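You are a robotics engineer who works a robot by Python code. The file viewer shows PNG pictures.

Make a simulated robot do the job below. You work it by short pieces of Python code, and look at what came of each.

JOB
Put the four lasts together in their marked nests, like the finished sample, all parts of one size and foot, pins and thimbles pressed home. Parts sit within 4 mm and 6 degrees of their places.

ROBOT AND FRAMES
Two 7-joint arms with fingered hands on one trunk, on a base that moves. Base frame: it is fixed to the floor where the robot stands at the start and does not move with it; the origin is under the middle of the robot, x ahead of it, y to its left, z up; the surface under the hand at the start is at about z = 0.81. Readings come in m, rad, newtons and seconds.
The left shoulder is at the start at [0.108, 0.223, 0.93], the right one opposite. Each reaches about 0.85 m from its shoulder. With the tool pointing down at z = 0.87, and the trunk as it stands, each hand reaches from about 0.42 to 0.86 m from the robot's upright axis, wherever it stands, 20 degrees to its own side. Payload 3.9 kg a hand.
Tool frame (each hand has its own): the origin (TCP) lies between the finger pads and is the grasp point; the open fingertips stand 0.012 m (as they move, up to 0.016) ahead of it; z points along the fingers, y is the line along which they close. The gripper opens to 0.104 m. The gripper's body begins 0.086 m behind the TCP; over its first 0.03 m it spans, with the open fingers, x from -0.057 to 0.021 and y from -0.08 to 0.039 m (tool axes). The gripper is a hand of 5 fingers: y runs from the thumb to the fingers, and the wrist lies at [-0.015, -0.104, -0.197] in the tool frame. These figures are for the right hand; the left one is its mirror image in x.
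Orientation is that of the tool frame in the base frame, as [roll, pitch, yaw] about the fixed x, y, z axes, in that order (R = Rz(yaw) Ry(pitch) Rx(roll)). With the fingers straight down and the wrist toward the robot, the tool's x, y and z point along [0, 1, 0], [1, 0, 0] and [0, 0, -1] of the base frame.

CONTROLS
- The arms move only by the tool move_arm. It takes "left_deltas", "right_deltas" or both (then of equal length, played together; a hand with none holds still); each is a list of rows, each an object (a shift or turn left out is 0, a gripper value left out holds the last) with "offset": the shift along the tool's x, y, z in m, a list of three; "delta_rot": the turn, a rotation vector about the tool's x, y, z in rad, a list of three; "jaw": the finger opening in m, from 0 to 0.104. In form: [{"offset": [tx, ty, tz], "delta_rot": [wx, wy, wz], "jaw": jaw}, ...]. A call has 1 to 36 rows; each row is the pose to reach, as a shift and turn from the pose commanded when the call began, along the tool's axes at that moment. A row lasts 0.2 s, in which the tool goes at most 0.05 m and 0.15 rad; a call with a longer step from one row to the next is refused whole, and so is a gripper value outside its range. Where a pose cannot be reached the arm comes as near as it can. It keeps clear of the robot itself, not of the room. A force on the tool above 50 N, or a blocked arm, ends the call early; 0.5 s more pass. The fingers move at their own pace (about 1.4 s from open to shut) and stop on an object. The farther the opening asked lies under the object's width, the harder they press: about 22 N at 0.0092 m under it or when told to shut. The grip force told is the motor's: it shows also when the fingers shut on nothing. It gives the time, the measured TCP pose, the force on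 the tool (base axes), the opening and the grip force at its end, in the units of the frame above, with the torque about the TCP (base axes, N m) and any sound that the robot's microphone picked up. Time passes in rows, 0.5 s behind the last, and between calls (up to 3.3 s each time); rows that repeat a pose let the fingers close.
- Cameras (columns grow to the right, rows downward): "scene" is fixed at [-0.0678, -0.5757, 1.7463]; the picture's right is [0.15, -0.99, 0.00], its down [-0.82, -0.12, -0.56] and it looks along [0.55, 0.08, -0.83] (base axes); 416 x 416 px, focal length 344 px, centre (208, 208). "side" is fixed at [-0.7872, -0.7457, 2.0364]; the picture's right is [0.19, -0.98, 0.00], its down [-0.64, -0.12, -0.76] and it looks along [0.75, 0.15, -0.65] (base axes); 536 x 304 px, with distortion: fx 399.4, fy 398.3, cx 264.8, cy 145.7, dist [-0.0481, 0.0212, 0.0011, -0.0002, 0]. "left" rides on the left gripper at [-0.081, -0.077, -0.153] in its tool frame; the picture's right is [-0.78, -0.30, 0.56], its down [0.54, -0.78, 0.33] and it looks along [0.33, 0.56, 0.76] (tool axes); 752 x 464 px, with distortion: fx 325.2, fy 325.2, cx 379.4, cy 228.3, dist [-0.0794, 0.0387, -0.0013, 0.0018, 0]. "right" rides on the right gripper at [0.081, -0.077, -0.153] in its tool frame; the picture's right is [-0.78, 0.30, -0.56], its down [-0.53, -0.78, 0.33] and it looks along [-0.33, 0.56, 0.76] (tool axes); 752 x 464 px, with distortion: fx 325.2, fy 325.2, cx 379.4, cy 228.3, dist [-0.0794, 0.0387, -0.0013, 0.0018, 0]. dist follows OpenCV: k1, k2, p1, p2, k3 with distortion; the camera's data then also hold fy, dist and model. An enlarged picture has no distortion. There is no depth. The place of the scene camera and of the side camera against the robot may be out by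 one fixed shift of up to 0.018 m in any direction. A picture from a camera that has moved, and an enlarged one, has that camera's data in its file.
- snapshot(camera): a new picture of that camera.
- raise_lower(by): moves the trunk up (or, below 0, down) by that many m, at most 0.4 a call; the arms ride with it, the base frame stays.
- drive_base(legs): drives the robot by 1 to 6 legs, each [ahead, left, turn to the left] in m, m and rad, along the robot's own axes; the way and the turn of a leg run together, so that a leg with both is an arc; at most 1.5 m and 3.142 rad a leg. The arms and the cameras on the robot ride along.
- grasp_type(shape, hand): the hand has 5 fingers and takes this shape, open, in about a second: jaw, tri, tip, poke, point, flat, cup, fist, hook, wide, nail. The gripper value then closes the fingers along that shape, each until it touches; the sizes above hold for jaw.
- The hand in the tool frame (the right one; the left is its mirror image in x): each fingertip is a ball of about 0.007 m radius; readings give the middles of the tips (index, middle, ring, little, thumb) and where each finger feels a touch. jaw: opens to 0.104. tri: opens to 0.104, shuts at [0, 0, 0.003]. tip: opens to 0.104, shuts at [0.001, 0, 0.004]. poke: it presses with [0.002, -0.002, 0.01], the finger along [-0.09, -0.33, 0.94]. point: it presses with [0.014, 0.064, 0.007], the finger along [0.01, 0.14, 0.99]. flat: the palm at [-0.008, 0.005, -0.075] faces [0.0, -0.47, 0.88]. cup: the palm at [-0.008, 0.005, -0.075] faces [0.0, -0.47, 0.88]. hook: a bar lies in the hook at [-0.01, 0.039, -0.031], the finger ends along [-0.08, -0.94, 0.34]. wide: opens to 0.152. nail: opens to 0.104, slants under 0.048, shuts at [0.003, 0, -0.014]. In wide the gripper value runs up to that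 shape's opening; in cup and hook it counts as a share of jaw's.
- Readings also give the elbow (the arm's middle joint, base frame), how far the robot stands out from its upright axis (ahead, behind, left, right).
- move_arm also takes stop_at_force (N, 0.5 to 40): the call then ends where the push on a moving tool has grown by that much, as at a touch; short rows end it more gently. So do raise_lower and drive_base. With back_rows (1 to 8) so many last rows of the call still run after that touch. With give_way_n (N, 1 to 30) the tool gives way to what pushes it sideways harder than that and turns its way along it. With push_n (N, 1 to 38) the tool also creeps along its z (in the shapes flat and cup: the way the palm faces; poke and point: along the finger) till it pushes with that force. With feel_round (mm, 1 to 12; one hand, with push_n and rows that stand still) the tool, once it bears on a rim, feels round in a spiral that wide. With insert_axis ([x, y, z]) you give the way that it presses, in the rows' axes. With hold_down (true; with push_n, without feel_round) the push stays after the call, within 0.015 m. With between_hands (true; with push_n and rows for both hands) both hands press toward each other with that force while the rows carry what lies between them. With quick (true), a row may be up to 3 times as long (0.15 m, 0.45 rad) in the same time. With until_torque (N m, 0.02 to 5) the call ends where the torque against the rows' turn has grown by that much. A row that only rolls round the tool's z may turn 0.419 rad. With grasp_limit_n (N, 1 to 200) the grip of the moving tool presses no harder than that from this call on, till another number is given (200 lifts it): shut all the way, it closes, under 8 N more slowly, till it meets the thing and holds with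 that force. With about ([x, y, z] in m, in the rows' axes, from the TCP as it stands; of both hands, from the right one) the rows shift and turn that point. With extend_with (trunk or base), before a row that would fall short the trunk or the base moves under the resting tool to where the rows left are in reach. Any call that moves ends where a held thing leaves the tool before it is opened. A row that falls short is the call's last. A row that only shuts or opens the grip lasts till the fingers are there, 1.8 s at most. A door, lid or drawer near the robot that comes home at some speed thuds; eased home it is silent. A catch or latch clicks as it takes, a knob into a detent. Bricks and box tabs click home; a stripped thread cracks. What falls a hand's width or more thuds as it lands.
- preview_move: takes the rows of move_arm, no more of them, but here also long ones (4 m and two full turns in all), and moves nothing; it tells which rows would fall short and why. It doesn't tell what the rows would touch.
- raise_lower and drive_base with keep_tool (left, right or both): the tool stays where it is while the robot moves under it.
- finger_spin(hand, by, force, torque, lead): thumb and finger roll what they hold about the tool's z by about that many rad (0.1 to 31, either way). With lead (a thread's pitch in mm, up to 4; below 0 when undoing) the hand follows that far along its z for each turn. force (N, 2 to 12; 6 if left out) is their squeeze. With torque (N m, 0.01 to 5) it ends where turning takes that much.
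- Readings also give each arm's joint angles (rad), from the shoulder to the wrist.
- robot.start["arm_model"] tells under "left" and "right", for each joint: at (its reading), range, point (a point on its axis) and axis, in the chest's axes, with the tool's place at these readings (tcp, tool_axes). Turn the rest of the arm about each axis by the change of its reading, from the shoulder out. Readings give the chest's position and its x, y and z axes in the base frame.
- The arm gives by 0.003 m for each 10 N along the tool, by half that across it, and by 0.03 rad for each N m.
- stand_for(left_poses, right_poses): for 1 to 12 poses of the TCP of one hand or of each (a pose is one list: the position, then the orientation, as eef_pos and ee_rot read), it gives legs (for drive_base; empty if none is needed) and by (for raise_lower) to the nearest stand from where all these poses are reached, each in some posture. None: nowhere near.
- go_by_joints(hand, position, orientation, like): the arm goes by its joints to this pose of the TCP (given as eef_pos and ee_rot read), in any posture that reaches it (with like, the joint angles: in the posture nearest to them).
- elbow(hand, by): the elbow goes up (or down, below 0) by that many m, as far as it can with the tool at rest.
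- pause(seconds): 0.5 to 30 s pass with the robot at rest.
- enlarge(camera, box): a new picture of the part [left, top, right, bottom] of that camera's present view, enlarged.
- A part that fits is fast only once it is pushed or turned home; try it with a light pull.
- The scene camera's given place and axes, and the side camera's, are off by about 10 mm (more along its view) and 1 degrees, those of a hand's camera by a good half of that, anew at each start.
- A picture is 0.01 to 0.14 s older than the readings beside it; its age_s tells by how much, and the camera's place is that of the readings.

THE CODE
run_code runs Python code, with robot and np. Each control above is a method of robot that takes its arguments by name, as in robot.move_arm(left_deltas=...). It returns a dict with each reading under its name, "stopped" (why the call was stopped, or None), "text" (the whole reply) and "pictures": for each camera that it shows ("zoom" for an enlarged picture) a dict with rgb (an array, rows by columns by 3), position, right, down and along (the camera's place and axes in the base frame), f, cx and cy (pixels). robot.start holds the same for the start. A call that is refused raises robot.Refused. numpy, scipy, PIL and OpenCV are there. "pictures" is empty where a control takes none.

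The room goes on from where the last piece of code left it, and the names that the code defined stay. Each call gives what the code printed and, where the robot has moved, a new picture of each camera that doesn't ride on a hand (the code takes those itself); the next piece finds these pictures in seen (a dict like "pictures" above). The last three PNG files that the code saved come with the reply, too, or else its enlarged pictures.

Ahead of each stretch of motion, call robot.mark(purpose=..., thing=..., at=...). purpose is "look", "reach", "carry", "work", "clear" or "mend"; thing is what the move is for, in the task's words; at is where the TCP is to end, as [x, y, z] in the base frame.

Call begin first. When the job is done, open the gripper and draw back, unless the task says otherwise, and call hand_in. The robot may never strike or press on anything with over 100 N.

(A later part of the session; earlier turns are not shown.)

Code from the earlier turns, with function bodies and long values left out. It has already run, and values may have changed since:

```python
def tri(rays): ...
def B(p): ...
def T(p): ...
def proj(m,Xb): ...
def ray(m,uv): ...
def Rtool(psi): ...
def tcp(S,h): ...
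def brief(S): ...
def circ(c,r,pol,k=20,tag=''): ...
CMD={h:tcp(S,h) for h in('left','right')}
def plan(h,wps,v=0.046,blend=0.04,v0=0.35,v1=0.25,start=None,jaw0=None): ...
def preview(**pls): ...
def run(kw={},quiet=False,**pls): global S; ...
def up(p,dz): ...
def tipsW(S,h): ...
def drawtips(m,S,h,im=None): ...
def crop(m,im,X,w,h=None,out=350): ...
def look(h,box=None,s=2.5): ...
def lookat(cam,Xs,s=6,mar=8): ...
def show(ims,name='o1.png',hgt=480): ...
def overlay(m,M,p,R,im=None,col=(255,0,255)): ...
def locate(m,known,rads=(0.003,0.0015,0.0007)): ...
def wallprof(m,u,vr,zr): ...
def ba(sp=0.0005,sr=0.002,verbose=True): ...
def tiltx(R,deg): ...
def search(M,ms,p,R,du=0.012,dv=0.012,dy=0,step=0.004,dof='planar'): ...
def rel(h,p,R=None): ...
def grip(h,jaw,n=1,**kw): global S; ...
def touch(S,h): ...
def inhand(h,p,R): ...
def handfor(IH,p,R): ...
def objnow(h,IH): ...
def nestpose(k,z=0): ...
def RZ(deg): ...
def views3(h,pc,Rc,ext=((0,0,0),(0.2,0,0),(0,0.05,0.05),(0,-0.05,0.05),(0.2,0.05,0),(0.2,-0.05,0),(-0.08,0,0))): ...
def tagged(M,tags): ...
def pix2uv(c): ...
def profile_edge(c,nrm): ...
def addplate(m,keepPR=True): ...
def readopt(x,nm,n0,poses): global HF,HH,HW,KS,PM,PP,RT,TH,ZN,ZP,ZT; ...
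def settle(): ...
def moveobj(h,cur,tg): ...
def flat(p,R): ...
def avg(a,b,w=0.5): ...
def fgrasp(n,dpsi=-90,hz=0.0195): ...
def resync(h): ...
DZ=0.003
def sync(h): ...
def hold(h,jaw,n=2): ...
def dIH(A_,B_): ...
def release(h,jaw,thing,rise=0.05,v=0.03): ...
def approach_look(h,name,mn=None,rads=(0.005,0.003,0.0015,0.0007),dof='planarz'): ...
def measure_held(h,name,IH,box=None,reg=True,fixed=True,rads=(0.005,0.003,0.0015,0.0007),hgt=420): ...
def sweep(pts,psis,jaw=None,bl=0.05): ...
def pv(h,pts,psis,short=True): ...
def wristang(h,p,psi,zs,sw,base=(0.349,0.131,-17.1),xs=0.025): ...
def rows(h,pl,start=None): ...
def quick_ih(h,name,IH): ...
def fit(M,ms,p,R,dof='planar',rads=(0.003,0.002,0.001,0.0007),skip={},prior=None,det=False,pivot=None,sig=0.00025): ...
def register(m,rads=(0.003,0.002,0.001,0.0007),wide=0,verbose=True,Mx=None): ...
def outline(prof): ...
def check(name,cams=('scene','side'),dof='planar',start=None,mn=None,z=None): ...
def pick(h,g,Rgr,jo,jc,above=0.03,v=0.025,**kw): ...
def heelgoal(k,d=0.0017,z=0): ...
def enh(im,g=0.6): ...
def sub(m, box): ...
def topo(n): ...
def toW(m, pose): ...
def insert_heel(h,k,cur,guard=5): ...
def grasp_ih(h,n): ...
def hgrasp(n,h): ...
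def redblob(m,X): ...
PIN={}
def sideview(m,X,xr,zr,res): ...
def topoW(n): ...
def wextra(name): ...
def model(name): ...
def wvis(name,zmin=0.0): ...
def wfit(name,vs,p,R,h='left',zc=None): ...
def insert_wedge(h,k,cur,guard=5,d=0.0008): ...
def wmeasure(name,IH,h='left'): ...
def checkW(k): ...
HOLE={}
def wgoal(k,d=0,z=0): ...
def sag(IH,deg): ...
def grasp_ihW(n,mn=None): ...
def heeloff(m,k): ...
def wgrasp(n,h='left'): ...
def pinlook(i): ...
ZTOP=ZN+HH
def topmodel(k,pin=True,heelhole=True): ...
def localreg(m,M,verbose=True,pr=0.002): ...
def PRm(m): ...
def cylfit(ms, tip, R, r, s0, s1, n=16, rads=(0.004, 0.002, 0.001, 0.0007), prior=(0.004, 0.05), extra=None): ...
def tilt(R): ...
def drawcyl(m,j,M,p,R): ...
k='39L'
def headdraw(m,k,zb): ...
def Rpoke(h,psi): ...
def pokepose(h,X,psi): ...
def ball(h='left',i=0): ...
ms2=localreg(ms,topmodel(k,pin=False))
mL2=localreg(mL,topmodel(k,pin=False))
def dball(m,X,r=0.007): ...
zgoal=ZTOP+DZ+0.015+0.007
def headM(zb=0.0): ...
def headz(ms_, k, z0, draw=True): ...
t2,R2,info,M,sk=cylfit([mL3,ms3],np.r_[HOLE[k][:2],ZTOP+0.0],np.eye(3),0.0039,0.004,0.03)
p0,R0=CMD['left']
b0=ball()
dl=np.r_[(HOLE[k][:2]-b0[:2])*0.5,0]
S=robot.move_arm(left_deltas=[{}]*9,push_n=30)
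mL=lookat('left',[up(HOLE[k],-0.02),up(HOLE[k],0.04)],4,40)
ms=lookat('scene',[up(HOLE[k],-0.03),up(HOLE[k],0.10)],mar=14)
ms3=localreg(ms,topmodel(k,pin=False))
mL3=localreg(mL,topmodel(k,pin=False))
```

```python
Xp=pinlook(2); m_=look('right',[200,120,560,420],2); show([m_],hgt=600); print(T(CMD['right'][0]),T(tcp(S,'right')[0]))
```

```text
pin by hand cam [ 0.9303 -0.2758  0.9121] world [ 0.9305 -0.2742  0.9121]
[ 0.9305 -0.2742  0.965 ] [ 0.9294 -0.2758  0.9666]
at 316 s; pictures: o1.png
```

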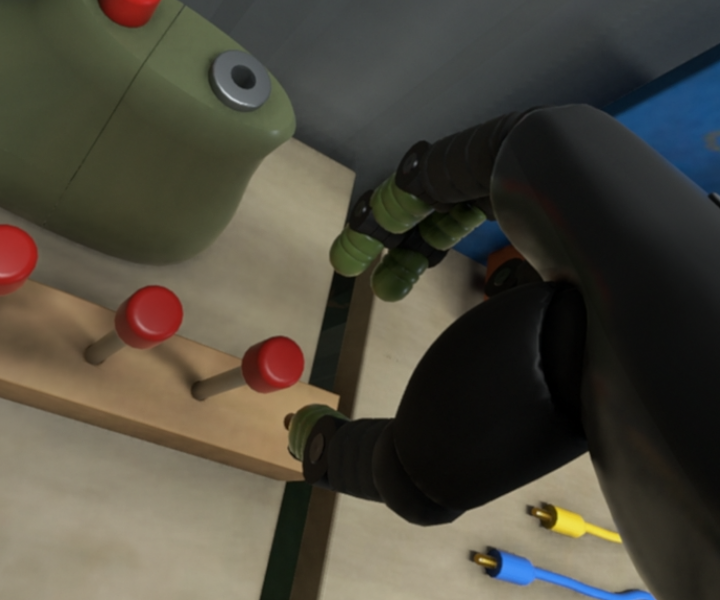

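```python
PARK=B([0.79,0.40,1.07])
def pinpick(i,Xp,last,plL=None):
    g=np.r_[0.5*(Xp[:2]+PIN[i][:2]),0.9175]; R=Rtool(-8)
    robot.mark(purpose='reach',thing='pin for last '+last,at=g.tolist())
    pl=plan('right',[(up(g,0.025),R,0.042),(g,R,0.042)],v=0.025,blend=0.015)+[(g,R,0.042)]+[(g,R,0.0)]*3
    if plL is not None:
        n=len(plL)-len(pl)
        run(dict(grasp_limit_n=13),left=plL,right=pl)
    else: run(dict(grasp_limit_n=13),right=pl)
    touch(S,'right')
p0,R0=CMD['left']; RL=Rpoke('left',-90)
plL=plan('left',[(up(p0,0.045),RL,None,0.03),(PARK,RL,None)]); print(len(plL))
pinpick(2,Xp,'39 R',plL)
settle(); m_=look('right',[200,120,560,420],2); mL=lookat('left',[up(HOLE['39L'],-0.09),up(HOLE['39L'],0.03),up(HOLE['39R'],0.02)],3,30); show([m_,mL],hgt=600)
```

```text
7
left rows 8 err mm [  1.2  -3.9 -11.5] mrad [13.   3.7 -2.8]
right rows 8 err mm [ 1.1 -0.9  0.8] mrad [2.1 0.3 3.9]
t 318.2 stopped None base [0.349 0.131] -17.1 chest z 1.242
  left [0.7912 0.3961 1.0585] psi -89.2 z [-0.094 -0.317 -0.944] w 0.0 gf 0.0 F [ 0.5 -0.1  0.5] M [0.   0.02 0.02] q [ 1.52  1.6  -1.61  1.68  2.53 -1.26 -1.36] el [0.54 0.65 1.24]
  right [ 0.9315 -0.276   0.9183] psi -7.8 z [-0.     0.002 -1.   ] w 0.016 gf 0.1 F [ 0.4 -0.2 -0.2] M [-0.01  0.01  0.01] q [ 1.29  0.51 -1.42  0.96  1.12 -0.82  0.4 ] el [ 0.52 -0.3   1.16]
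  > right_touch: [[0.0049, 0.0062, 0.0052], -, -, -, -]
  > left joints allow a turn about the tool's z of: [2.094, -3.665]
  > right joints allow a turn about the tool's z of: [1.222, -0.698]
right w 0.016 gf 0.1 tips [[0.0084, 0.0109, 0.0051], [-0.0087, 0.0149, 0.0035], [-0.0254, -0.0071, -0.055], [-0.0366, -0.0078, -0.0616], [0.0, -0.0184, 0.003]]
at 318 s; pictures: scene, side, o1.png
```

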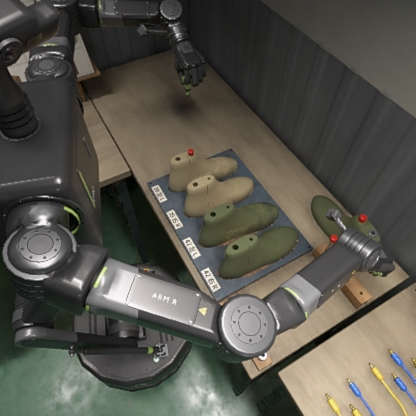

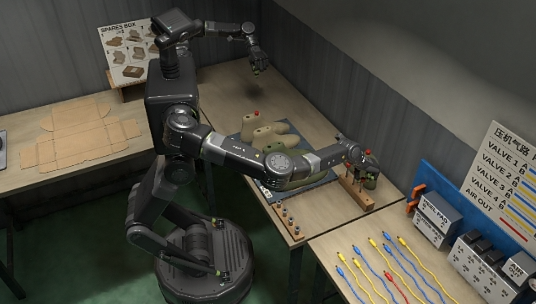

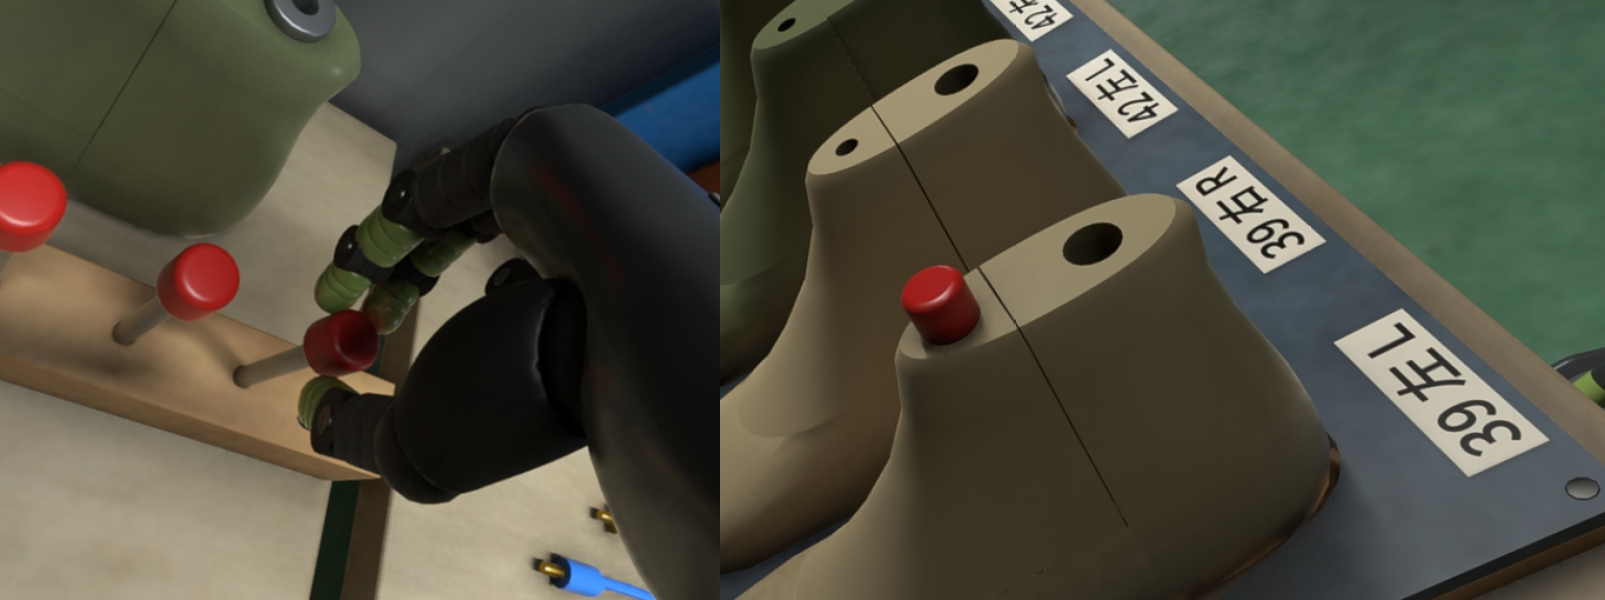

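```python
S=robot.snapshot(camera='right'); sync('left'); brief(S); touch(S,'right'); m_=look('right',[260,200,480,380],3); show([m_],hgt=500)
```

```text
Traceback (most recent call last):
  File "code126", line 1, in <module>
    S=robot.snapshot(camera='right'); sync('left'); brief(S); touch(S,'right'); m_=look('right',[260,200,480,380],3); show([m_],hgt=500)
                                      ~~~~^^^^^^^^
  File "code44", line 3, in sync
    def sync(h): CMD[h]=tcp(S,h)
                        ~~~^^^^^
  File "code14", line 2, in tcp
    def tcp(S,h): return np.array(S[h+'_eef_pos']),Rot.from_euler('xyz',S[h+'_ee_rot']).as_matrix()
                                  ~^^^^^^^^^^^^^^
KeyError: 'left_eef_pos'
at 318 s; pictures: none, as the robot has not moved
```

```python
grip('right',0.0,1); sync('left'); brief(S); touch(S,'right'); settle(); m_=look('right',[260,200,480,380],3); show([m_],hgt=500)
```

```text
t 318.9 stopped None base [0.349 0.131] -17.1 chest z 1.242
  left [0.7921 0.3956 1.0594] psi -89.2 z [-0.094 -0.317 -0.944] w 0.0 gf 0.1 F [ 1.   0.2 -0.2] M [ 0.   -0.03  0.  ] q [ 1.52  1.6  -1.61  1.68  2.53 -1.26 -1.36] el [0.54 0.65 1.24]
  right [ 0.9319 -0.2757  0.9183] psi -7.8 z [-0.     0.002 -1.   ] w 0.0105 gf 9.2 F [ 0.3  0.3 -0.4] M [ 0.02 -0.    0.02] q [ 1.29  0.51 -1.42  0.96  1.12 -0.82  0.4 ] el [ 0.53 -0.3   1.16]
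  > left_mean force: [0.35, 0.11, 0.08]
  > right_mean force: [0.22, -0.59, -0.01]
  > right_touch: [[0.0062, 0.0039, 0.004], [-0.0059, 0.0043, 0.0036], -, -, [0.0005, -0.0115, 0.0032]]
  > right joints allow a turn about the tool's z of: [1.222, -0.698]
right w 0.0105 gf 9.2 tips [[0.0095, 0.0073, 0.0046], [-0.0097, 0.0092, 0.004], [-0.0243, -0.0069, -0.0555], [-0.0366, -0.009, -0.0631], [-0.0002, -0.0188, 0.0035]]
at 319 s; pictures: scene, side, o1.png
```

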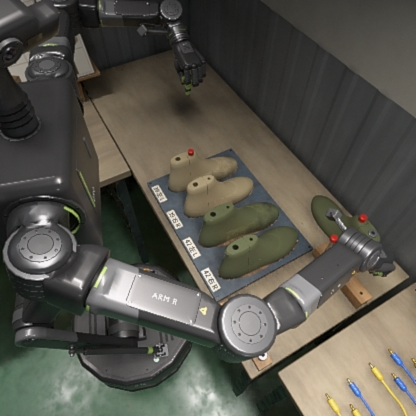

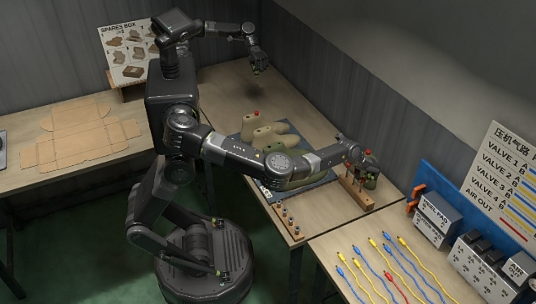

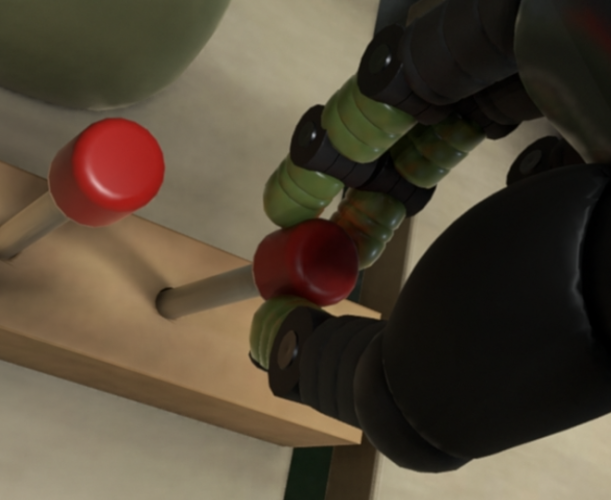

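```python
def pincarry(i,k,psi=30):
    p0,R0=CMD['right']; pm,Rm=tcp(S,'right'); tc=np.array([t for t in S['right_touch'] if not isinstance(t,str) and t is not None]) if isinstance(S['right_touch'],list) else None
    off=Rm.T@(PIN[i]-pm); print('head in tool',off)
    if tc is not None and len(tc)==3:
        c=np.linalg.lstsq(np.c_[2*tc[:,:2],np.ones(3)],(tc[:,:2]**2).sum(1),rcond=None)[0][:2]; print('by touch',c); off[:2]=0.5*(off[:2]+c)
    R=Rtool(psi); pe=np.r_[HOLE[k][:2],ZTOP+0.010+0.102+0.0075]-R@off; v0=T(p0)[1]; ve=T(pe)[1]
    robot.mark(purpose='carry',thing='pin for last '+k[:2]+' '+k[2],at=pe.tolist())
    a=plan('right',[(up(p0,0.052),R0,0.0)],v=0.02,v1=1.0)
    b=plan('right',[(up(p0,0.08),R0,0.0,0.02),(B([0.87,v0+0.25*(ve-v0),1.085]),Rtool(-8+0.3*(psi+8)),0.0,0.06),(up(pe,0.022),R,0.0,0.02),(pe,R,0.0)],start=a[-1][:2],v0=0.8,v=0.044)
    r=preview(right=a+b)
    if 'every row' in r['text']: run(right=a+b); touch(S,'right')
def pinmeas(k):
    settle(); Xs=[up(HOLE[k],-0.01),up(HOLE[k],0.13)]; mR=lookat('right',Xs,4,40); mL=lookat('left',Xs,4,30); ms=lookat('scene',Xs,mar=14)
    vs=[localreg(m,topmodel(k)) for m in (mR,mL,ms)]
    tip,Rp,info,M,sk=cylfit(vs,np.r_[HOLE[k][:2],ZTOP+0.012],np.eye(3),0.0039,0.008,0.07)
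    print('tip off mm',(T(tip)-T(HOLE[k]))*1000,'tilt',tilt(Rp),info); show([drawcyl(m,j,M,tip,Rp) for j,m in enumerate(vs)],hgt=480); return tip,Rp,vs
print(S['right_touch'])
k='39R'; pincarry(2,k); tip,Rpn,vsP=pinmeas(k)
```

```text
[[0.0062, 0.0039, 0.004], [-0.0059, 0.0043, 0.0036], None, None, [0.0005, -0.0115, 0.0032]]
head in tool [ 0.0013 -0.0016  0.0062]
by touch [-0.0001 -0.0025]
preview {'right': 19} every row is in reach
right fingertips at the last pose, as now bent (base frame): [[0.571, -0.482, 1.065], [0.565, -0.499, 1.065], [0.544, -0.507, 1.124], [0.539, -0.517, 1.131], [0.544, -0.48, 1.065]]
right rows 19 err mm [-0.3 -2.9  1.4] mrad [ 4.4 -1.6  3.6]
t 323.1 stopped None base [0.349 0.131] -17.1 chest z 1.2419
  left [0.7915 0.3953 1.0595] psi -89.2 z [-0.094 -0.317 -0.944] w 0.0 gf 0.0 F [-0.1  1.1  0.7] M [-0.    0.03  0.02] q [ 1.51  1.59 -1.61  1.69  2.53 -1.26 -1.36] el [0.54 0.65 1.24]
  right [0.7272 0.1463 1.0688] psi 30.2 z [ 0.002  0.004 -1.   ] w 0.007 gf 9.3 F [-0.3 -0.2 -0.2] M [-0.02  0.02  0.  ] q [ 1.54  0.18 -1.46  1.96  1.04 -1.3   1.  ] el [ 0.6  -0.22  1.23]
  > right_touch: [[0.0057, 0.0052, 0.005], [-0.006, 0.0051, 0.0048], -, -, [-0.0002, -0.0113, 0.0029]]
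  > right joints allow a turn about the tool's z of: [2.094, -2.967]
right w 0.007 gf 9.3 tips [[0.0092, 0.0076, 0.0046], [-0.0097, 0.0092, 0.004], [-0.0247, -0.0039, -0.0649], [-0.0376, -0.0066, -0.0712], [-0.0003, -0.0167, 0.0029]]
   right shift [0.4 2.3 0.8] [(38, 38)]
   left shift [-2.4  3.7 -1.5] [(79, 79)]
   scene shift [-0.1  0.1 -0.1] [(23, 23)]
tip off mm [ 2.0991 -2.5278 12.1524] tilt [-1.2239  0.7423] [(31, 31), (32, 32), (0, 0)]
at 323 s; pictures: scene, side, o1.png
```

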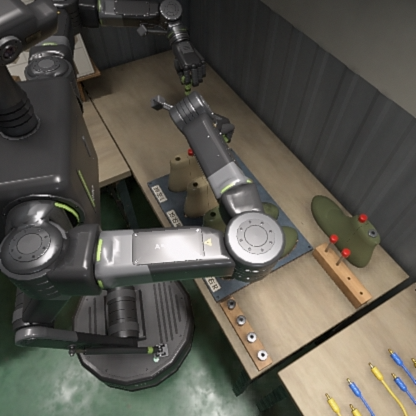

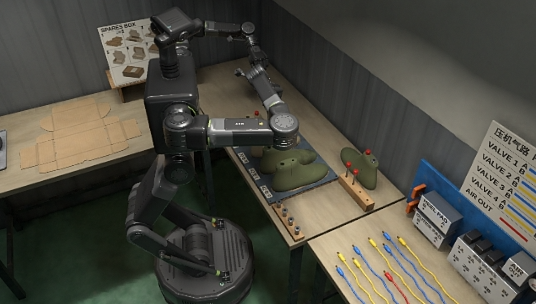

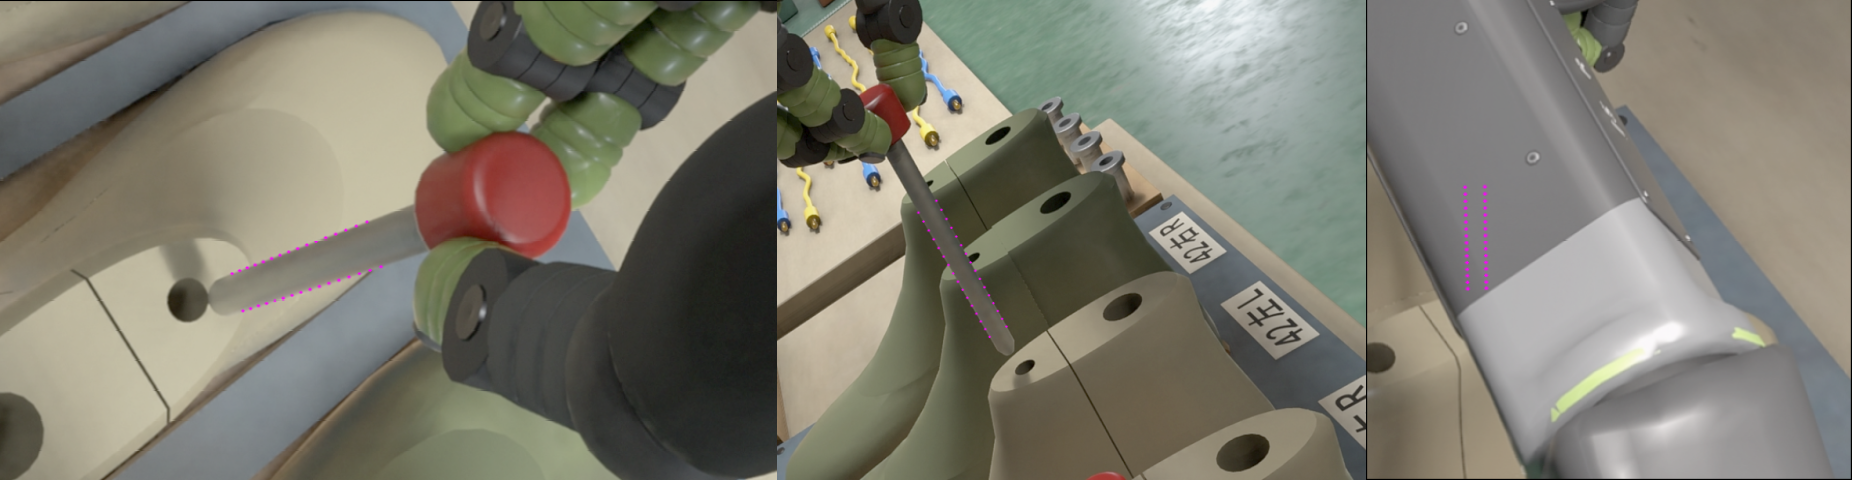

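```python
def pininsert(k,tip,Rp,depth=0.058):
    p1,R1=moveobj('right',(tip,Rp),(np.r_[HOLE[k][:2],tip[2]],np.eye(3))); z0=tcp(S,'right')[0][2]
    robot.mark(purpose='carry',thing='pin for last '+k[:2]+' '+k[2],at=up(p1,-depth).tolist())
    ds=[0.001,0.003,0.005,0.008,0.012]+list(np.linspace(0.0168,depth,10))
    run(dict(stop_at_force=6),right=[(up(p1,-d),R1,0.0) for d in ds]); touch(S,'right'); d=z0-tcp(S,'right')[0][2]; print('went down',d)
    settle(); Xs=[up(HOLE[k],-0.02),up(HOLE[k],0.09)]; show([lookat('right',Xs,3,60),lookat('left',Xs,4,40)],hgt=480); return d
pininsert(k,tip,Rpn)
```

```text
right rows 15 err mm [ 0.5 -0.5  4.8] mrad [-2.3 -1.8 -0.5]
t 327.0 stopped stopped in row 15 (right hand): the force on the tool changed by as much as was asked; the commanded pose now lies on the row's line, as far along as the tool got base [0.349 0.131] -17.1 chest z 1.2419
  left [0.7916 0.3958 1.0594] psi -89.2 z [-0.094 -0.317 -0.944] w 0.0 gf 0.1 F [ 0.3  0.2 -0.7] M [-0.02  0.02 -0.04] q [ 1.51  1.59 -1.61  1.68  2.53 -1.26 -1.36] el [0.54 0.65 1.24]
  right [0.7284 0.1497 1.0142] psi 30.1 z [-0.02   0.011 -1.   ] w 0.0075 gf 12.8 F [ 0.3 -1.   0.6] M [ 0.01  0.02 -0.02] q [ 1.43  0.18 -1.53  1.94  0.93 -1.24  1.  ] el [ 0.59 -0.22  1.2 ]
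  > right_touch: [[0.0075, 0.005, 0.004], [-0.0051, 0.0052, 0.0037], -, -, [0.0003, -0.0111, 0.003]]
  > right joints allow a turn about the tool's z of: [2.094, -2.967]
  > stopped in row 15 (right hand): the force on the tool changed by as much as was asked; the commanded pose now lies on the row's line, as far along as the tool got
right w 0.0075 gf 12.8 tips [[0.0108, 0.0075, 0.004], [-0.009, 0.0079, 0.0035], [-0.0247, -0.0039, -0.0649], [-0.0376, -0.0066, -0.0712], [0.0, -0.0161, 0.0028]]
went down 0.05459999999999998
at 327 s; pictures: scene, side, o1.png
```

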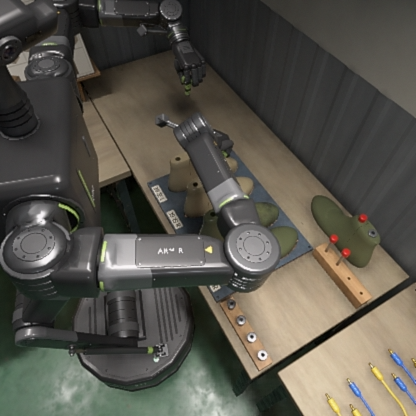

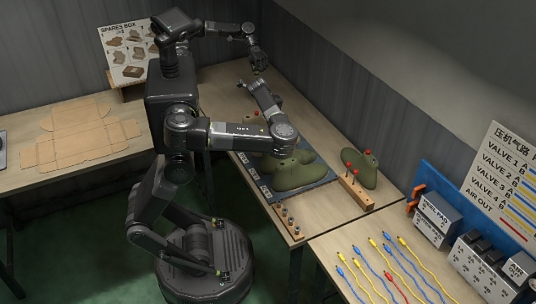

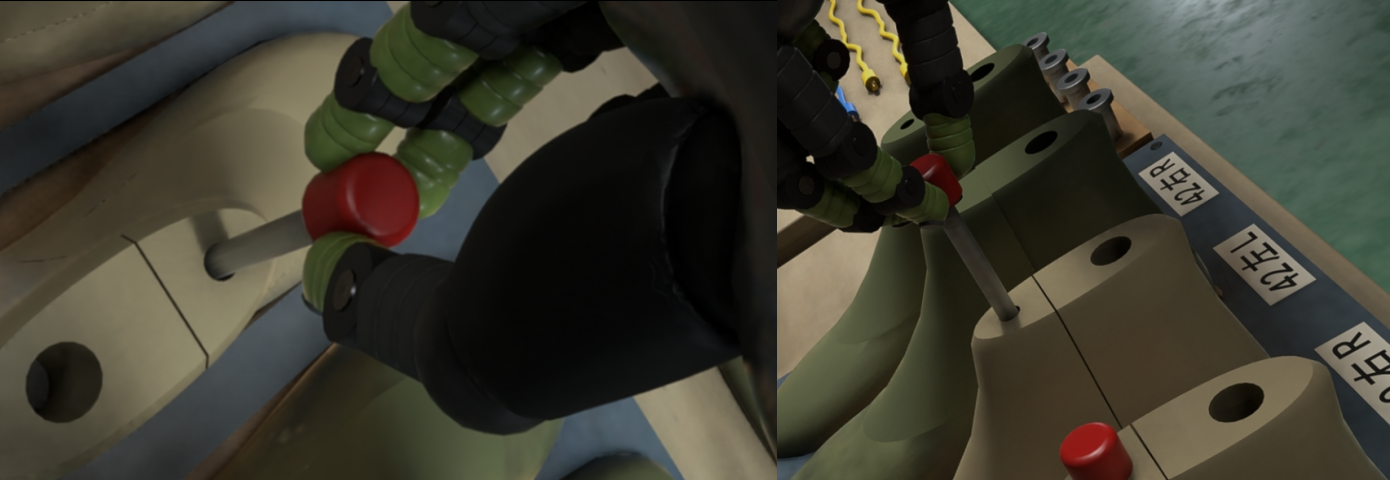

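```python
def topin(i,k,knext):
    pr,Rr=CMD['right']; hov=np.r_[PIN[i][:2],0.96]; v0=T(pr)[1]; ve=T(hov)[1]
    robot.mark(purpose='clear',thing='pin for last '+k[:2]+' '+k[2],at=up(pr,0.03).tolist())
    run(quiet=True,right=[(pr,Rr,0.042),(up(pr,0.002),Rr,0.042),(up(pr,0.008),Rr,0.042),(up(pr,0.022),Rr,0.042)])
    if S['stopped']: brief(S); return
    robot.mark(purpose='reach',thing='pin for last '+knext[:2]+' '+knext[2],at=hov.tolist())
    pl=plan('right',[(up(pr,0.045),Rr,0.042,0.02),(B([0.88,v0+0.75*(ve-v0),1.05]),Rtool(0),0.042,0.06),(up(hov,0.035),Rtool(-8),0.042,0.03),(hov,Rtool(-8),0.042)],v0=0.7)
    r=preview(right=pl)
    if 'every row' in r['text']: run(right=pl)
topin(1,'39R','42L'); Xp=pinlook(1); m_=look('right',[200,120,560,420],2); mL=lookat('left',[up(HOLE['39R'],-0.03),up(HOLE['39R'],0.08)],4,30); show([m_,mL],hgt=480)
```

```text
preview {'right': 13} every row is in reach
right fingertips at the last pose, as now bent (base frame): [[0.409, -0.896, 0.953], [0.394, -0.905, 0.953], [0.362, -0.883, 1.013], [0.352, -0.887, 1.019], [0.373, -0.851, 0.954]]
right rows 13 err mm [ 0.9  1.4 -3.8] mrad [ 3.9 -1.1  6.9]
t 332.6 stopped None base [0.349 0.131] -17.1 chest z 1.2456
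  left [0.7915 0.3969 1.0589] psi -89.2 z [-0.094 -0.317 -0.944] w 0.0 gf 0.1 F [0.3 0.9 0.5] M [-0.   -0.05  0.  ] q [ 1.51  1.59 -1.61  1.68  2.54 -1.26 -1.37] el [0.53 0.65 1.24]
  right [ 0.9313 -0.225   0.9562] psi -7.6 z [ 0.001  0.004 -1.   ] w 0.0407 gf 0.0 F [-0.1 -0.1 -0.3] M [-0.02  0.    0.01] q [ 1.34  0.5  -1.43  1.12  1.05 -0.93  0.56] el [ 0.53 -0.31  1.18]
  > right joints allow a turn about the tool's z of: [1.396, -0.873]
pin by hand cam [ 0.93   -0.2253  0.9123] world [ 0.9303 -0.2264  0.9123]
at 333 s; pictures: scene, side, o1.png
```

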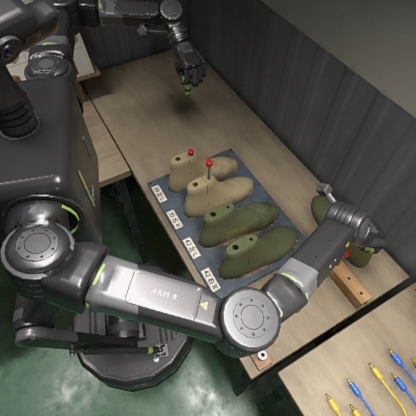

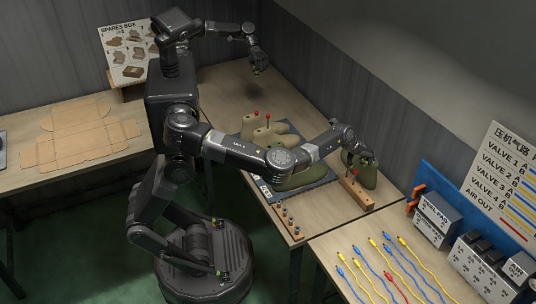

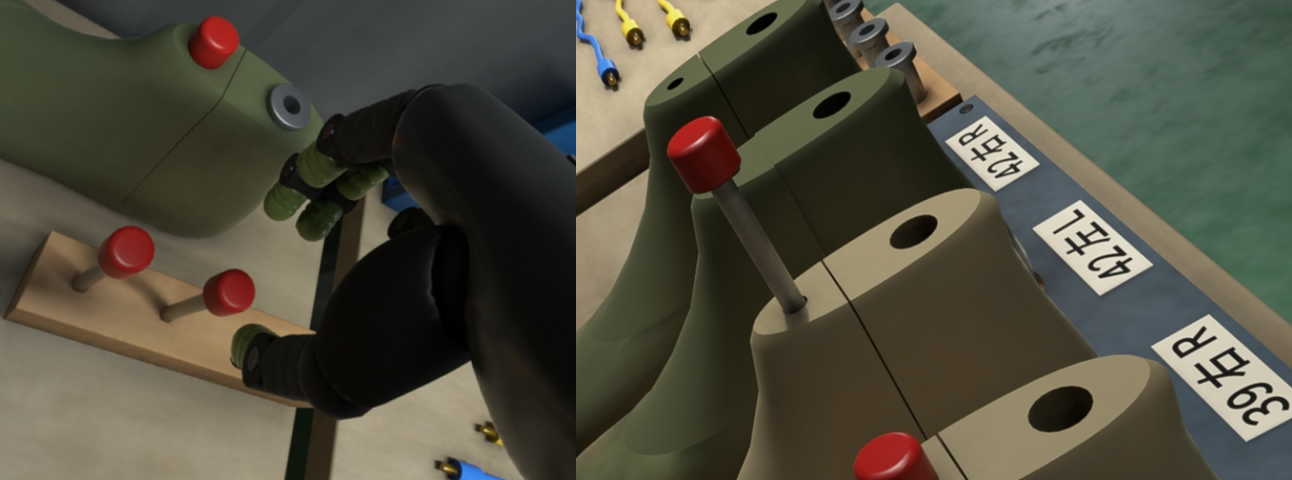

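```python
BALL=np.array([-0.0022,0.003,0.004])
def headpos(k,z=0.058):
    X0=up(HOLE[k],z); Xs=[up(HOLE[k],-0.02),up(HOLE[k],0.08)]
    vs=[localreg(m,topmodel(k,pin=False)) for m in (lookat('left',Xs,4,30),lookat('scene',Xs,mar=14))]; f=[redblob(m,X0) for m in vs]
    show(vs,'o2.png',hgt=300)
    if any(a is None for a in f): print('head not seen',f); return X0
    X=tri([ray(m,a[0]) for m,a in zip(vs,f)]); print('head off hole',(T(X)-T(HOLE[k]))*1000); return X
def overhead(X,ztop,gap=0.010,psi=-90):
    R=Rpoke('left',psi); return np.r_[X[:2],ztop+DZ+0.007+gap]-R@BALL,R
def pinpick(i,Xp,last,plL=None):
    g=np.r_[0.5*(Xp[:2]+PIN[i][:2]),0.918]; R=Rtool(-8)
    robot.mark(purpose='reach',thing='pin for last '+last,at=g.tolist())
    pl=plan('right',[(up(g,0.02),R,0.042),(g,R,0.042)],v=0.025,blend=0.015)+[(g,R,0.042)]+[(g,R,0.0)]*6
    if plL is not None: run(dict(grasp_limit_n=13),left=plL,right=pl)
    else: run(dict(grasp_limit_n=13),right=pl)
    touch(S,'right')
k='39R'; Xh=headpos(k); pl_,Rl_=overhead(0.5*(Xh+HOLE[k]),Xh[2]+0.0075)
plL=plan('left',[(up(pl_,0.02),Rl_,None,0.025),(pl_,Rl_,None)]); print(len(plL))
pinpick(1,Xp,'42 L',plL); print('ball',T(ball())-T(Xh))
settle(); m_=look('right',[260,200,480,380],3); mL=lookat('left',[up(HOLE[k],-0.02),up(HOLE[k],0.10)],3,50); show([m_,mL],hgt=480)
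```

```text
left shift [-2.1  1.  -1.3] [(64, 65)]
   scene shift [ 0.   0.3 -0.4] [(25, 25)]
head off hole [ 0.3665  0.7088 65.9688]
9
left rows 10 err mm [-2.5  1.8 -0. ] mrad [2.  0.9 1.2]
right rows 10 err mm [ 0.3  0.8 -2.6] mrad [2.1 0.3 1.9]
t 335.0 stopped None base [0.349 0.131] -17.1 chest z 1.2419
  left [0.7257 0.1549 1.0376] psi -89.0 z [-0.09  -0.328 -0.94 ] w 0.0 gf 0.0 F [-0.4  0.1  0.5] M [-0.01 -0.01  0.02] q [ 1.51  1.23 -1.69  2.16  2.09 -0.59 -0.68] el [0.64 0.59 1.23]
  right [ 0.9305 -0.225   0.9154] psi -7.9 z [-0.     0.002 -1.   ] w 0.0102 gf 9.2 F [0.5 0.3 0.6] M [-0.01  0.01  0.  ] q [ 1.3   0.48 -1.47  1.08  1.02 -0.86  0.59] el [ 0.53 -0.3   1.16]
  > right_touch: [[0.0047, 0.0047, 0.0046], [-0.0058, 0.0067, 0.0044], -, -, [-0.0012, -0.0095, 0.0033]]
  > left joints allow a turn about the tool's z of: [2.967, -0.175]
  > right joints allow a turn about the tool's z of: [1.396, -0.873]
right w 0.0102 gf 9.2 tips [[0.0089, 0.0075, 0.0039], [-0.0094, 0.0114, 0.0047], [-0.0248, -0.007, -0.0579], [-0.0363, -0.0077, -0.065], [-0.0006, -0.0162, 0.0025]]
ball [-0.0028  0.0031  0.0273]
at 335 s; pictures: scene, side, o2.png, o1.png
```

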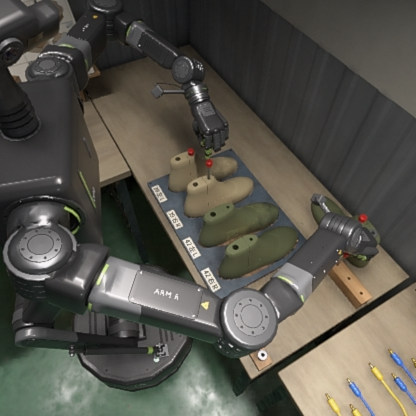

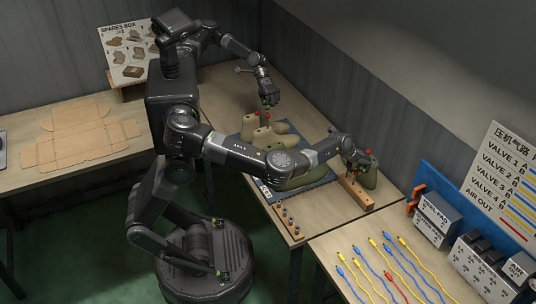

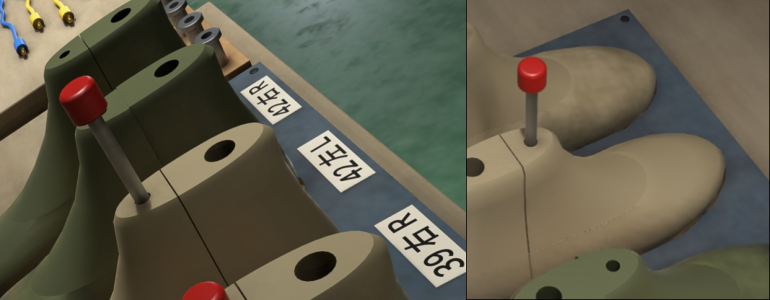

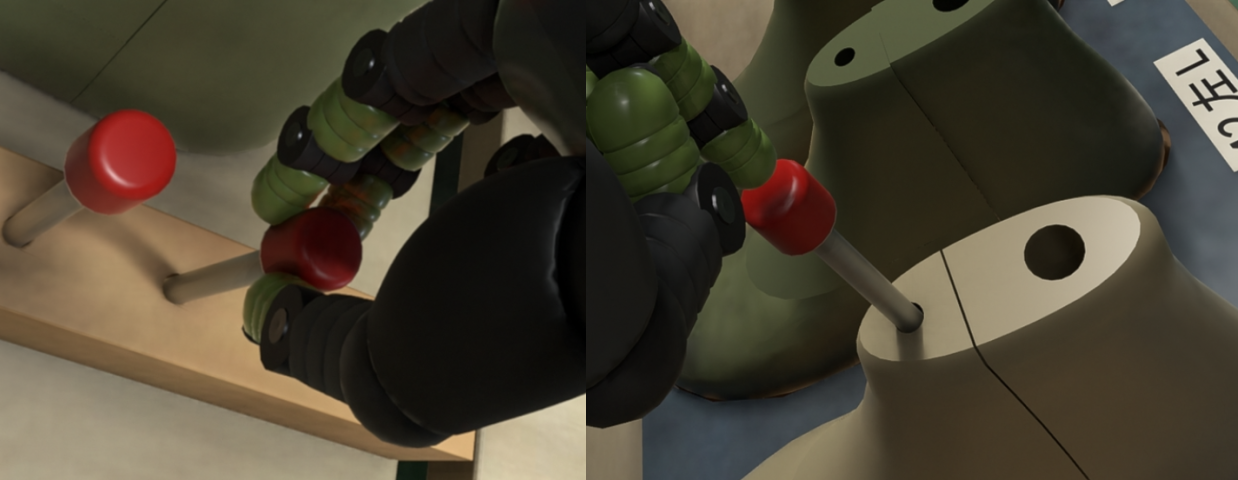

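```python
def press(X,thing,gap,travel,n,F=30,bias=(0.0008,0.0)):
    global S
    sync0=CMD['left']; p0,R0=sync0; b0=tcp(S,'left')[0]+tcp(S,'left')[1]@BALL; dl=np.r_[(X-b0)[:2],0]+B([bias[0],bias[1],0])-B([0,0,0])
    robot.mark(purpose='work',thing=thing,at=up(p0+dl,-gap-travel).tolist())
    pl=[(up(p0+dl*a,-gap*b),R0,None) for a,b in((0.7,0.15),(1,0.45),(1,0.75))]; pl+=[pl[-1]]*(n-3)
    S=robot.move_arm(left_deltas=rows('left',pl),push_n=F); sync('left'); brief(S); print('ball',T(ball())-T(X))
press(np.r_[HOLE[k][:2],zgoal],'pin for last 39 R',0.010,0.0585,24)
settle(); mL=lookat('left',[up(HOLE[k],-0.02),up(HOLE[k],0.04)],4,40); ms=lookat('scene',[up(HOLE[k],-0.03),up(HOLE[k],0.10)],mar=14); show([mL,ms],hgt=480)
```

```text
t 340.1 stopped None base [0.349 0.131] -17.1 chest z 1.2413
  left [0.7271 0.151  0.9698] psi -88.9 z [-0.085 -0.343 -0.935] w 0.0 gf 0.0 F [-2.4  4.6 31.7] M [-0.18  0.08 -0.02] q [ 1.3   1.18 -1.68  2.07  2.1  -0.48 -0.87] el [0.65 0.58 1.2 ]
  right [ 0.9305 -0.2261  0.9161] psi -7.9 z [ 0.002  0.002 -1.   ] w 0.0093 gf 13.1 F [ 2.9 -0.1 -0.2] M [ 0.02 -0.04  0.03] q [ 1.29  0.48 -1.47  1.07  1.02 -0.85  0.59] el [ 0.53 -0.3   1.16]
  > left_mean force: [-0.28, 1.35, 18.63]
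  > left_touch: [[-0.0021, 0.004, 0.0101], -, -, -, -]
  > right_mean force: [0.87, -1.1, 0.0]
  > right_touch: [[0.0047, 0.0051, 0.004], [-0.0066, 0.0074, 0.0041], -, -, [-0.0007, -0.0104, 0.0026]]
  > left joints allow a turn about the tool's z of: [2.967, -0.175]
  > heard: snap
ball [-0.0004  0.0012  0.0007]
at 340 s; pictures: scene, side, o1.png
```

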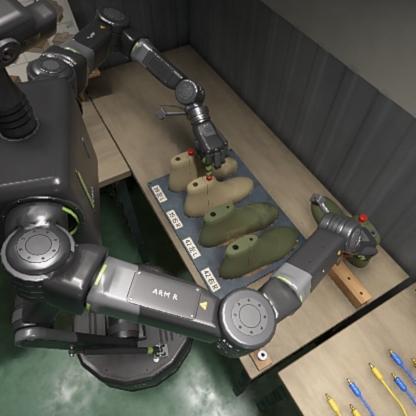

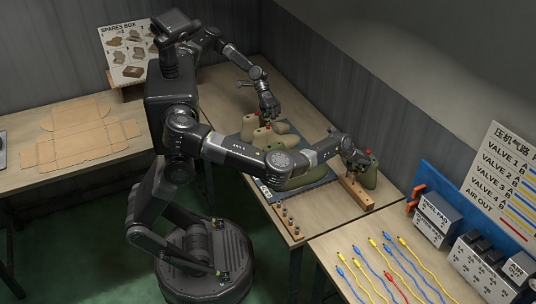

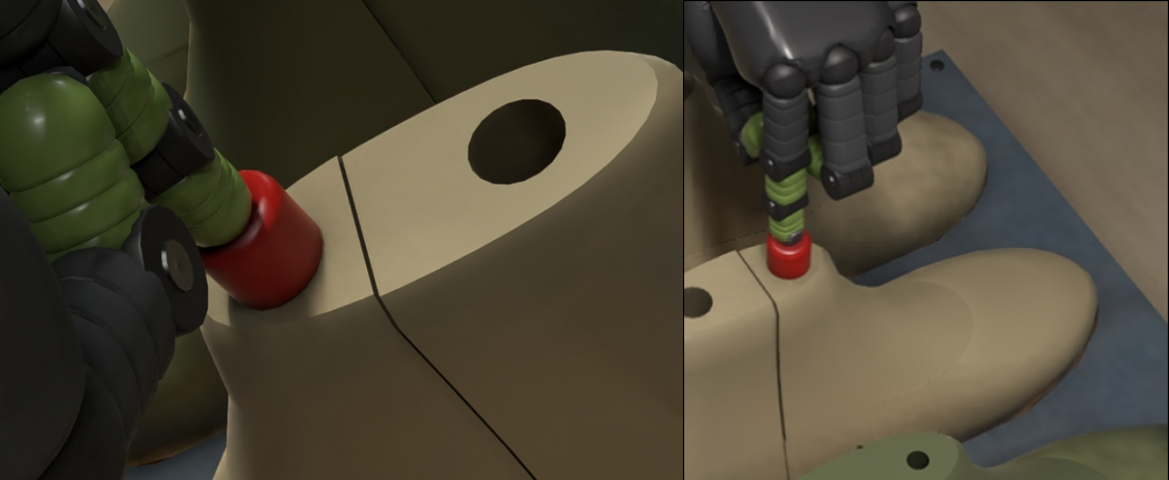

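```python
def leftaway(Pk):
    p0,R0=tcp(S,'left'); F=np.array(S['left_wrist_force']); CMD['left']=(p0-F*[0.00025,0.00025,0.00032],R0)
    return plan('left',[(up(p0,0.045),Rpoke('left',-90),None,0.03),(Pk,Rpoke('left',-90),None)],v=0.04)
def pincarry(i,k,psi=30,plL=None):
    p0,R0=CMD['right']; pm,Rm=tcp(S,'right'); tc=np.array([t for t in S['right_touch'] if t is not None])
    off=Rm.T@(PIN[i]-pm); print('head in tool',off)
    if len(tc)==3:
        c=np.linalg.lstsq(np.c_[2*tc[:,:2],np.ones(3)],(tc[:,:2]**2).sum(1),rcond=None)[0][:2]; print('by touch',c); off[:2]=0.5*(off[:2]+c)
    R=Rtool(psi); pe=np.r_[HOLE[k][:2],ZTOP+0.009+0.102+0.0075]-R@off; v0=T(p0)[1]; ve=T(pe)[1]
    robot.mark(purpose='carry',thing='pin for last '+k[:2]+' '+k[2],at=pe.tolist())
    a=plan('right',[(up(p0,0.052),R0,0.0)],v=0.02,v1=1.0)
    b=plan('right',[(up(p0,0.085),R0,0.0,0.02),(B([0.87,v0+0.25*(ve-v0),1.08]),Rtool(-8+0.3*(psi+8)),0.0,0.06),(up(pe,0.022),R,0.0,0.02),(pe,R,0.0)],start=a[-1][:2],v0=0.8,v=0.044)
    kw=dict(right=a+b); 
    if plL: kw['left']=plL
    r=preview(**kw)
    if 'every row' in r['text']: run(**kw); touch(S,'right')
k='42L'; pincarry(1,k,25,leftaway(B([0.79,0.28,1.06]))); tip,Rpn,vsP=pinmeas(k)
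```

```text
head in tool [-0.0003 -0.0002  0.0038]
by touch [-0.0024 -0.0011]
preview {'right': 16, 'left': 16} every row is in reach
left fingertips at the last pose, as now bent (base frame): [[0.703, -0.456, 1.053], [0.728, -0.456, 1.098], [0.742, -0.466, 1.103], [0.752, -0.474, 1.109], [0.716, -0.445, 1.094]]
right fingertips at the last pose, as now bent (base frame): [[0.478, -0.546, 1.059], [0.474, -0.564, 1.059], [0.451, -0.572, 1.129], [0.446, -0.582, 1.132], [0.454, -0.544, 1.061]]
right rows 16 err mm [1.  0.3 0.3] mrad [-0.3  0.5 -0.1]
left rows 16 err mm [ 2.6  1.2 -3.2] mrad [13.   3.7 -7.8]
t 343.8 stopped None base [0.349 0.131] -17.1 chest z 1.2428
  left [0.7926 0.2812 1.0568] psi -89.4 z [-0.096 -0.317 -0.944] w 0.0 gf 0.0 F [ 0.2  0.2 -0.3] M [-0.01 -0.02 -0.01] q [ 1.4   1.42 -1.48  1.86  2.42 -1.   -1.12] el [0.59 0.63 1.24]
  right [0.7226 0.0361 1.0643] psi 25.0 z [-0.001 -0.    -1.   ] w 0.0093 gf 8.8 F [-0.2 -0.1 -0.5] M [-0.02  0.06  0.03] q [ 1.51  0.51 -1.44  2.12  1.07 -1.28  0.92] el [ 0.54 -0.31  1.23]
  > right_touch: [[0.0052, 0.0027, 0.0041], [-0.0072, 0.0071, 0.004], -, -, [-0.0013, -0.0103, 0.0035]]
  > left joints allow a turn about the tool's z of: [2.443, -3.316]
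  > right joints allow a turn about the tool's z of: [2.618, -3.665]
right w 0.0093 gf 8.8 tips [[0.0084, 0.0053, 0.0033], [-0.0088, 0.0112, 0.0038], [-0.0259, -0.0039, -0.0667], [-0.0366, -0.0044, -0.07], [-0.0014, -0.0145, 0.0034]]
   right shift [-0.3  1.3  0.1] [(34, 36)]
   left shift [-1.   1.2 -1.2] [(88, 89)]
   scene shift [0. 0. 0.] [(0, 0)]
tip off mm [ 4.2094  2.2469 12.2319] tilt [-1.7215 -1.9739] [(28, 32), (32, 32), (1, 5)]
at 344 s; pictures: scene, side, o1.png
```

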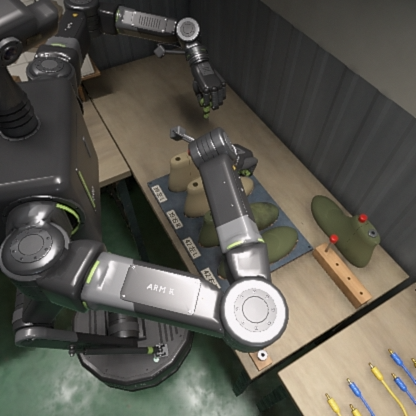

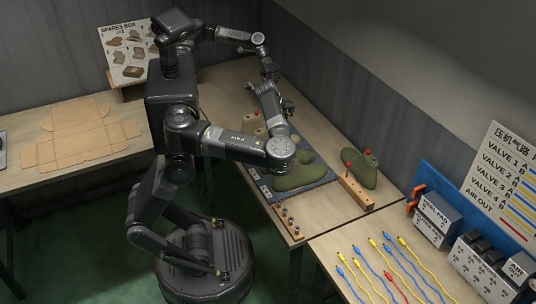

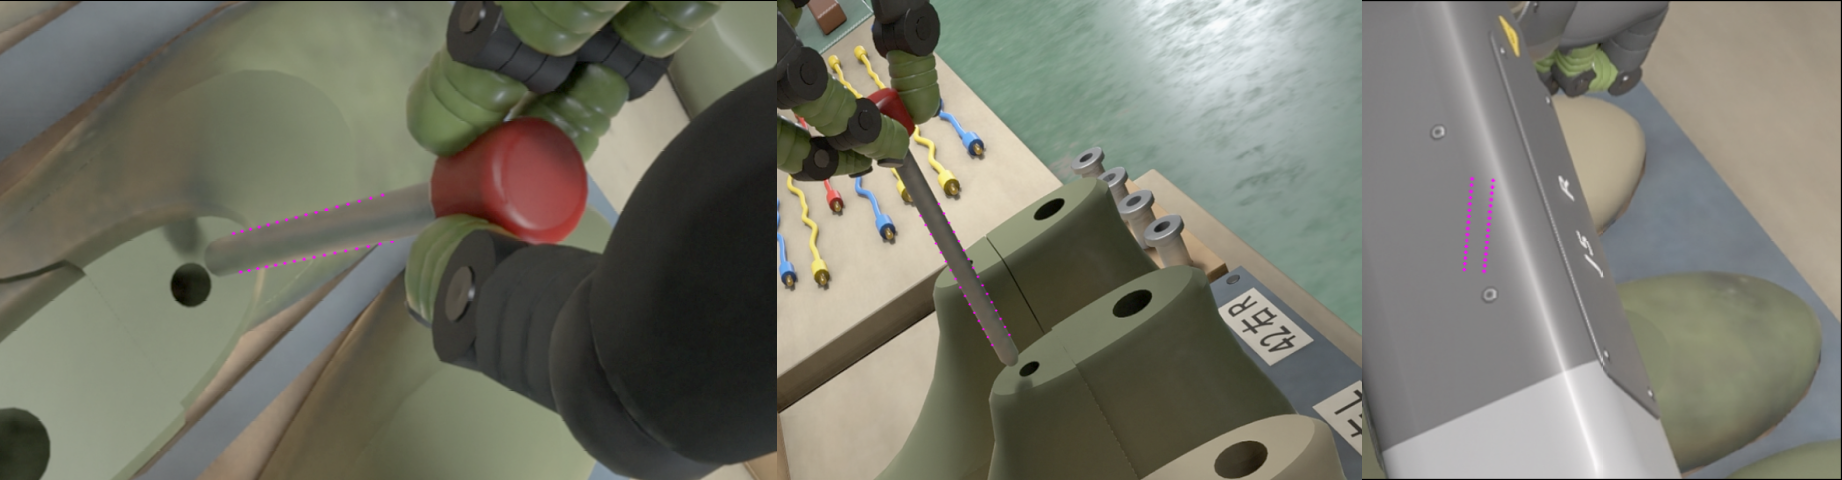

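```python
tip,Rpn,info,M,sk=cylfit(vsP[:2],tip,Rpn,0.0039,0.008,0.07); print((T(tip)-T(HOLE[k]))*1000,tilt(Rpn),info)
def pininsert(k,tip,Rp,depth=0.053):
    p1,R1=moveobj('right',(tip,Rp),(np.r_[HOLE[k][:2],tip[2]],np.eye(3))); z0=tcp(S,'right')[0][2]
    robot.mark(purpose='carry',thing='pin for last '+k[:2]+' '+k[2],at=up(p1,-depth).tolist())
    ds=[0.0,0.001,0.003,0.005,0.008,0.012]+list(np.linspace(0.0168,depth,9))
    run(dict(stop_at_force=6),right=[(up(p1,-d),R1,0.0) for d in ds]); touch(S,'right'); d=z0-tcp(S,'right')[0][2]; print('went down',d)
    settle(); Xs=[up(HOLE[k],-0.02),up(HOLE[k],0.09)]; show([lookat('right',Xs,3,60),lookat('left',Xs,4,40)],hgt=480); return d
pininsert(k,tip,Rpn,0.051)
```

```text
[ 4.2319  2.2133 12.2314] [-1.7747 -1.8879] [(28, 32), (32, 32)]
right rows 15 err mm [ 0.8 -1.6  0.8] mrad [ 9.3 -1.6 -0.4]
t 347.1 stopped None base [0.349 0.131] -17.1 chest z 1.2429
  left [0.7925 0.2816 1.0568] psi -89.5 z [-0.095 -0.318 -0.943] w 0.0 gf 0.0 F [-0.   0.3  0.4] M [-0.    0.01  0.  ] q [ 1.4   1.42 -1.48  1.86  2.42 -1.   -1.12] el [0.59 0.63 1.24]
  right [0.7216 0.0355 1.0138] psi 25.0 z [-0.029 -0.024 -0.999] w 0.0094 gf 9.4 F [ 0.4 -0.   1.7] M [-0.06 -0.01 -0.03] q [ 1.42  0.5  -1.5   2.1   0.97 -1.25  0.92] el [ 0.54 -0.31  1.2 ]
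  > right_touch: [[0.0048, 0.0038, 0.0034], [-0.0068, 0.0084, 0.0039], -, -, [-0.0018, -0.01, 0.0024]]
  > right joints allow a turn about the tool's z of: [2.443, -3.665]
right w 0.0094 gf 9.4 tips [[0.0077, 0.0064, 0.0036], [-0.0096, 0.0125, 0.0042], [-0.0259, -0.0039, -0.0667], [-0.0366, -0.0044, -0.07], [-0.0011, -0.0167, 0.0033]]
went down 0.05049999999999999
at 347 s; pictures: scene, side, o1.png
```

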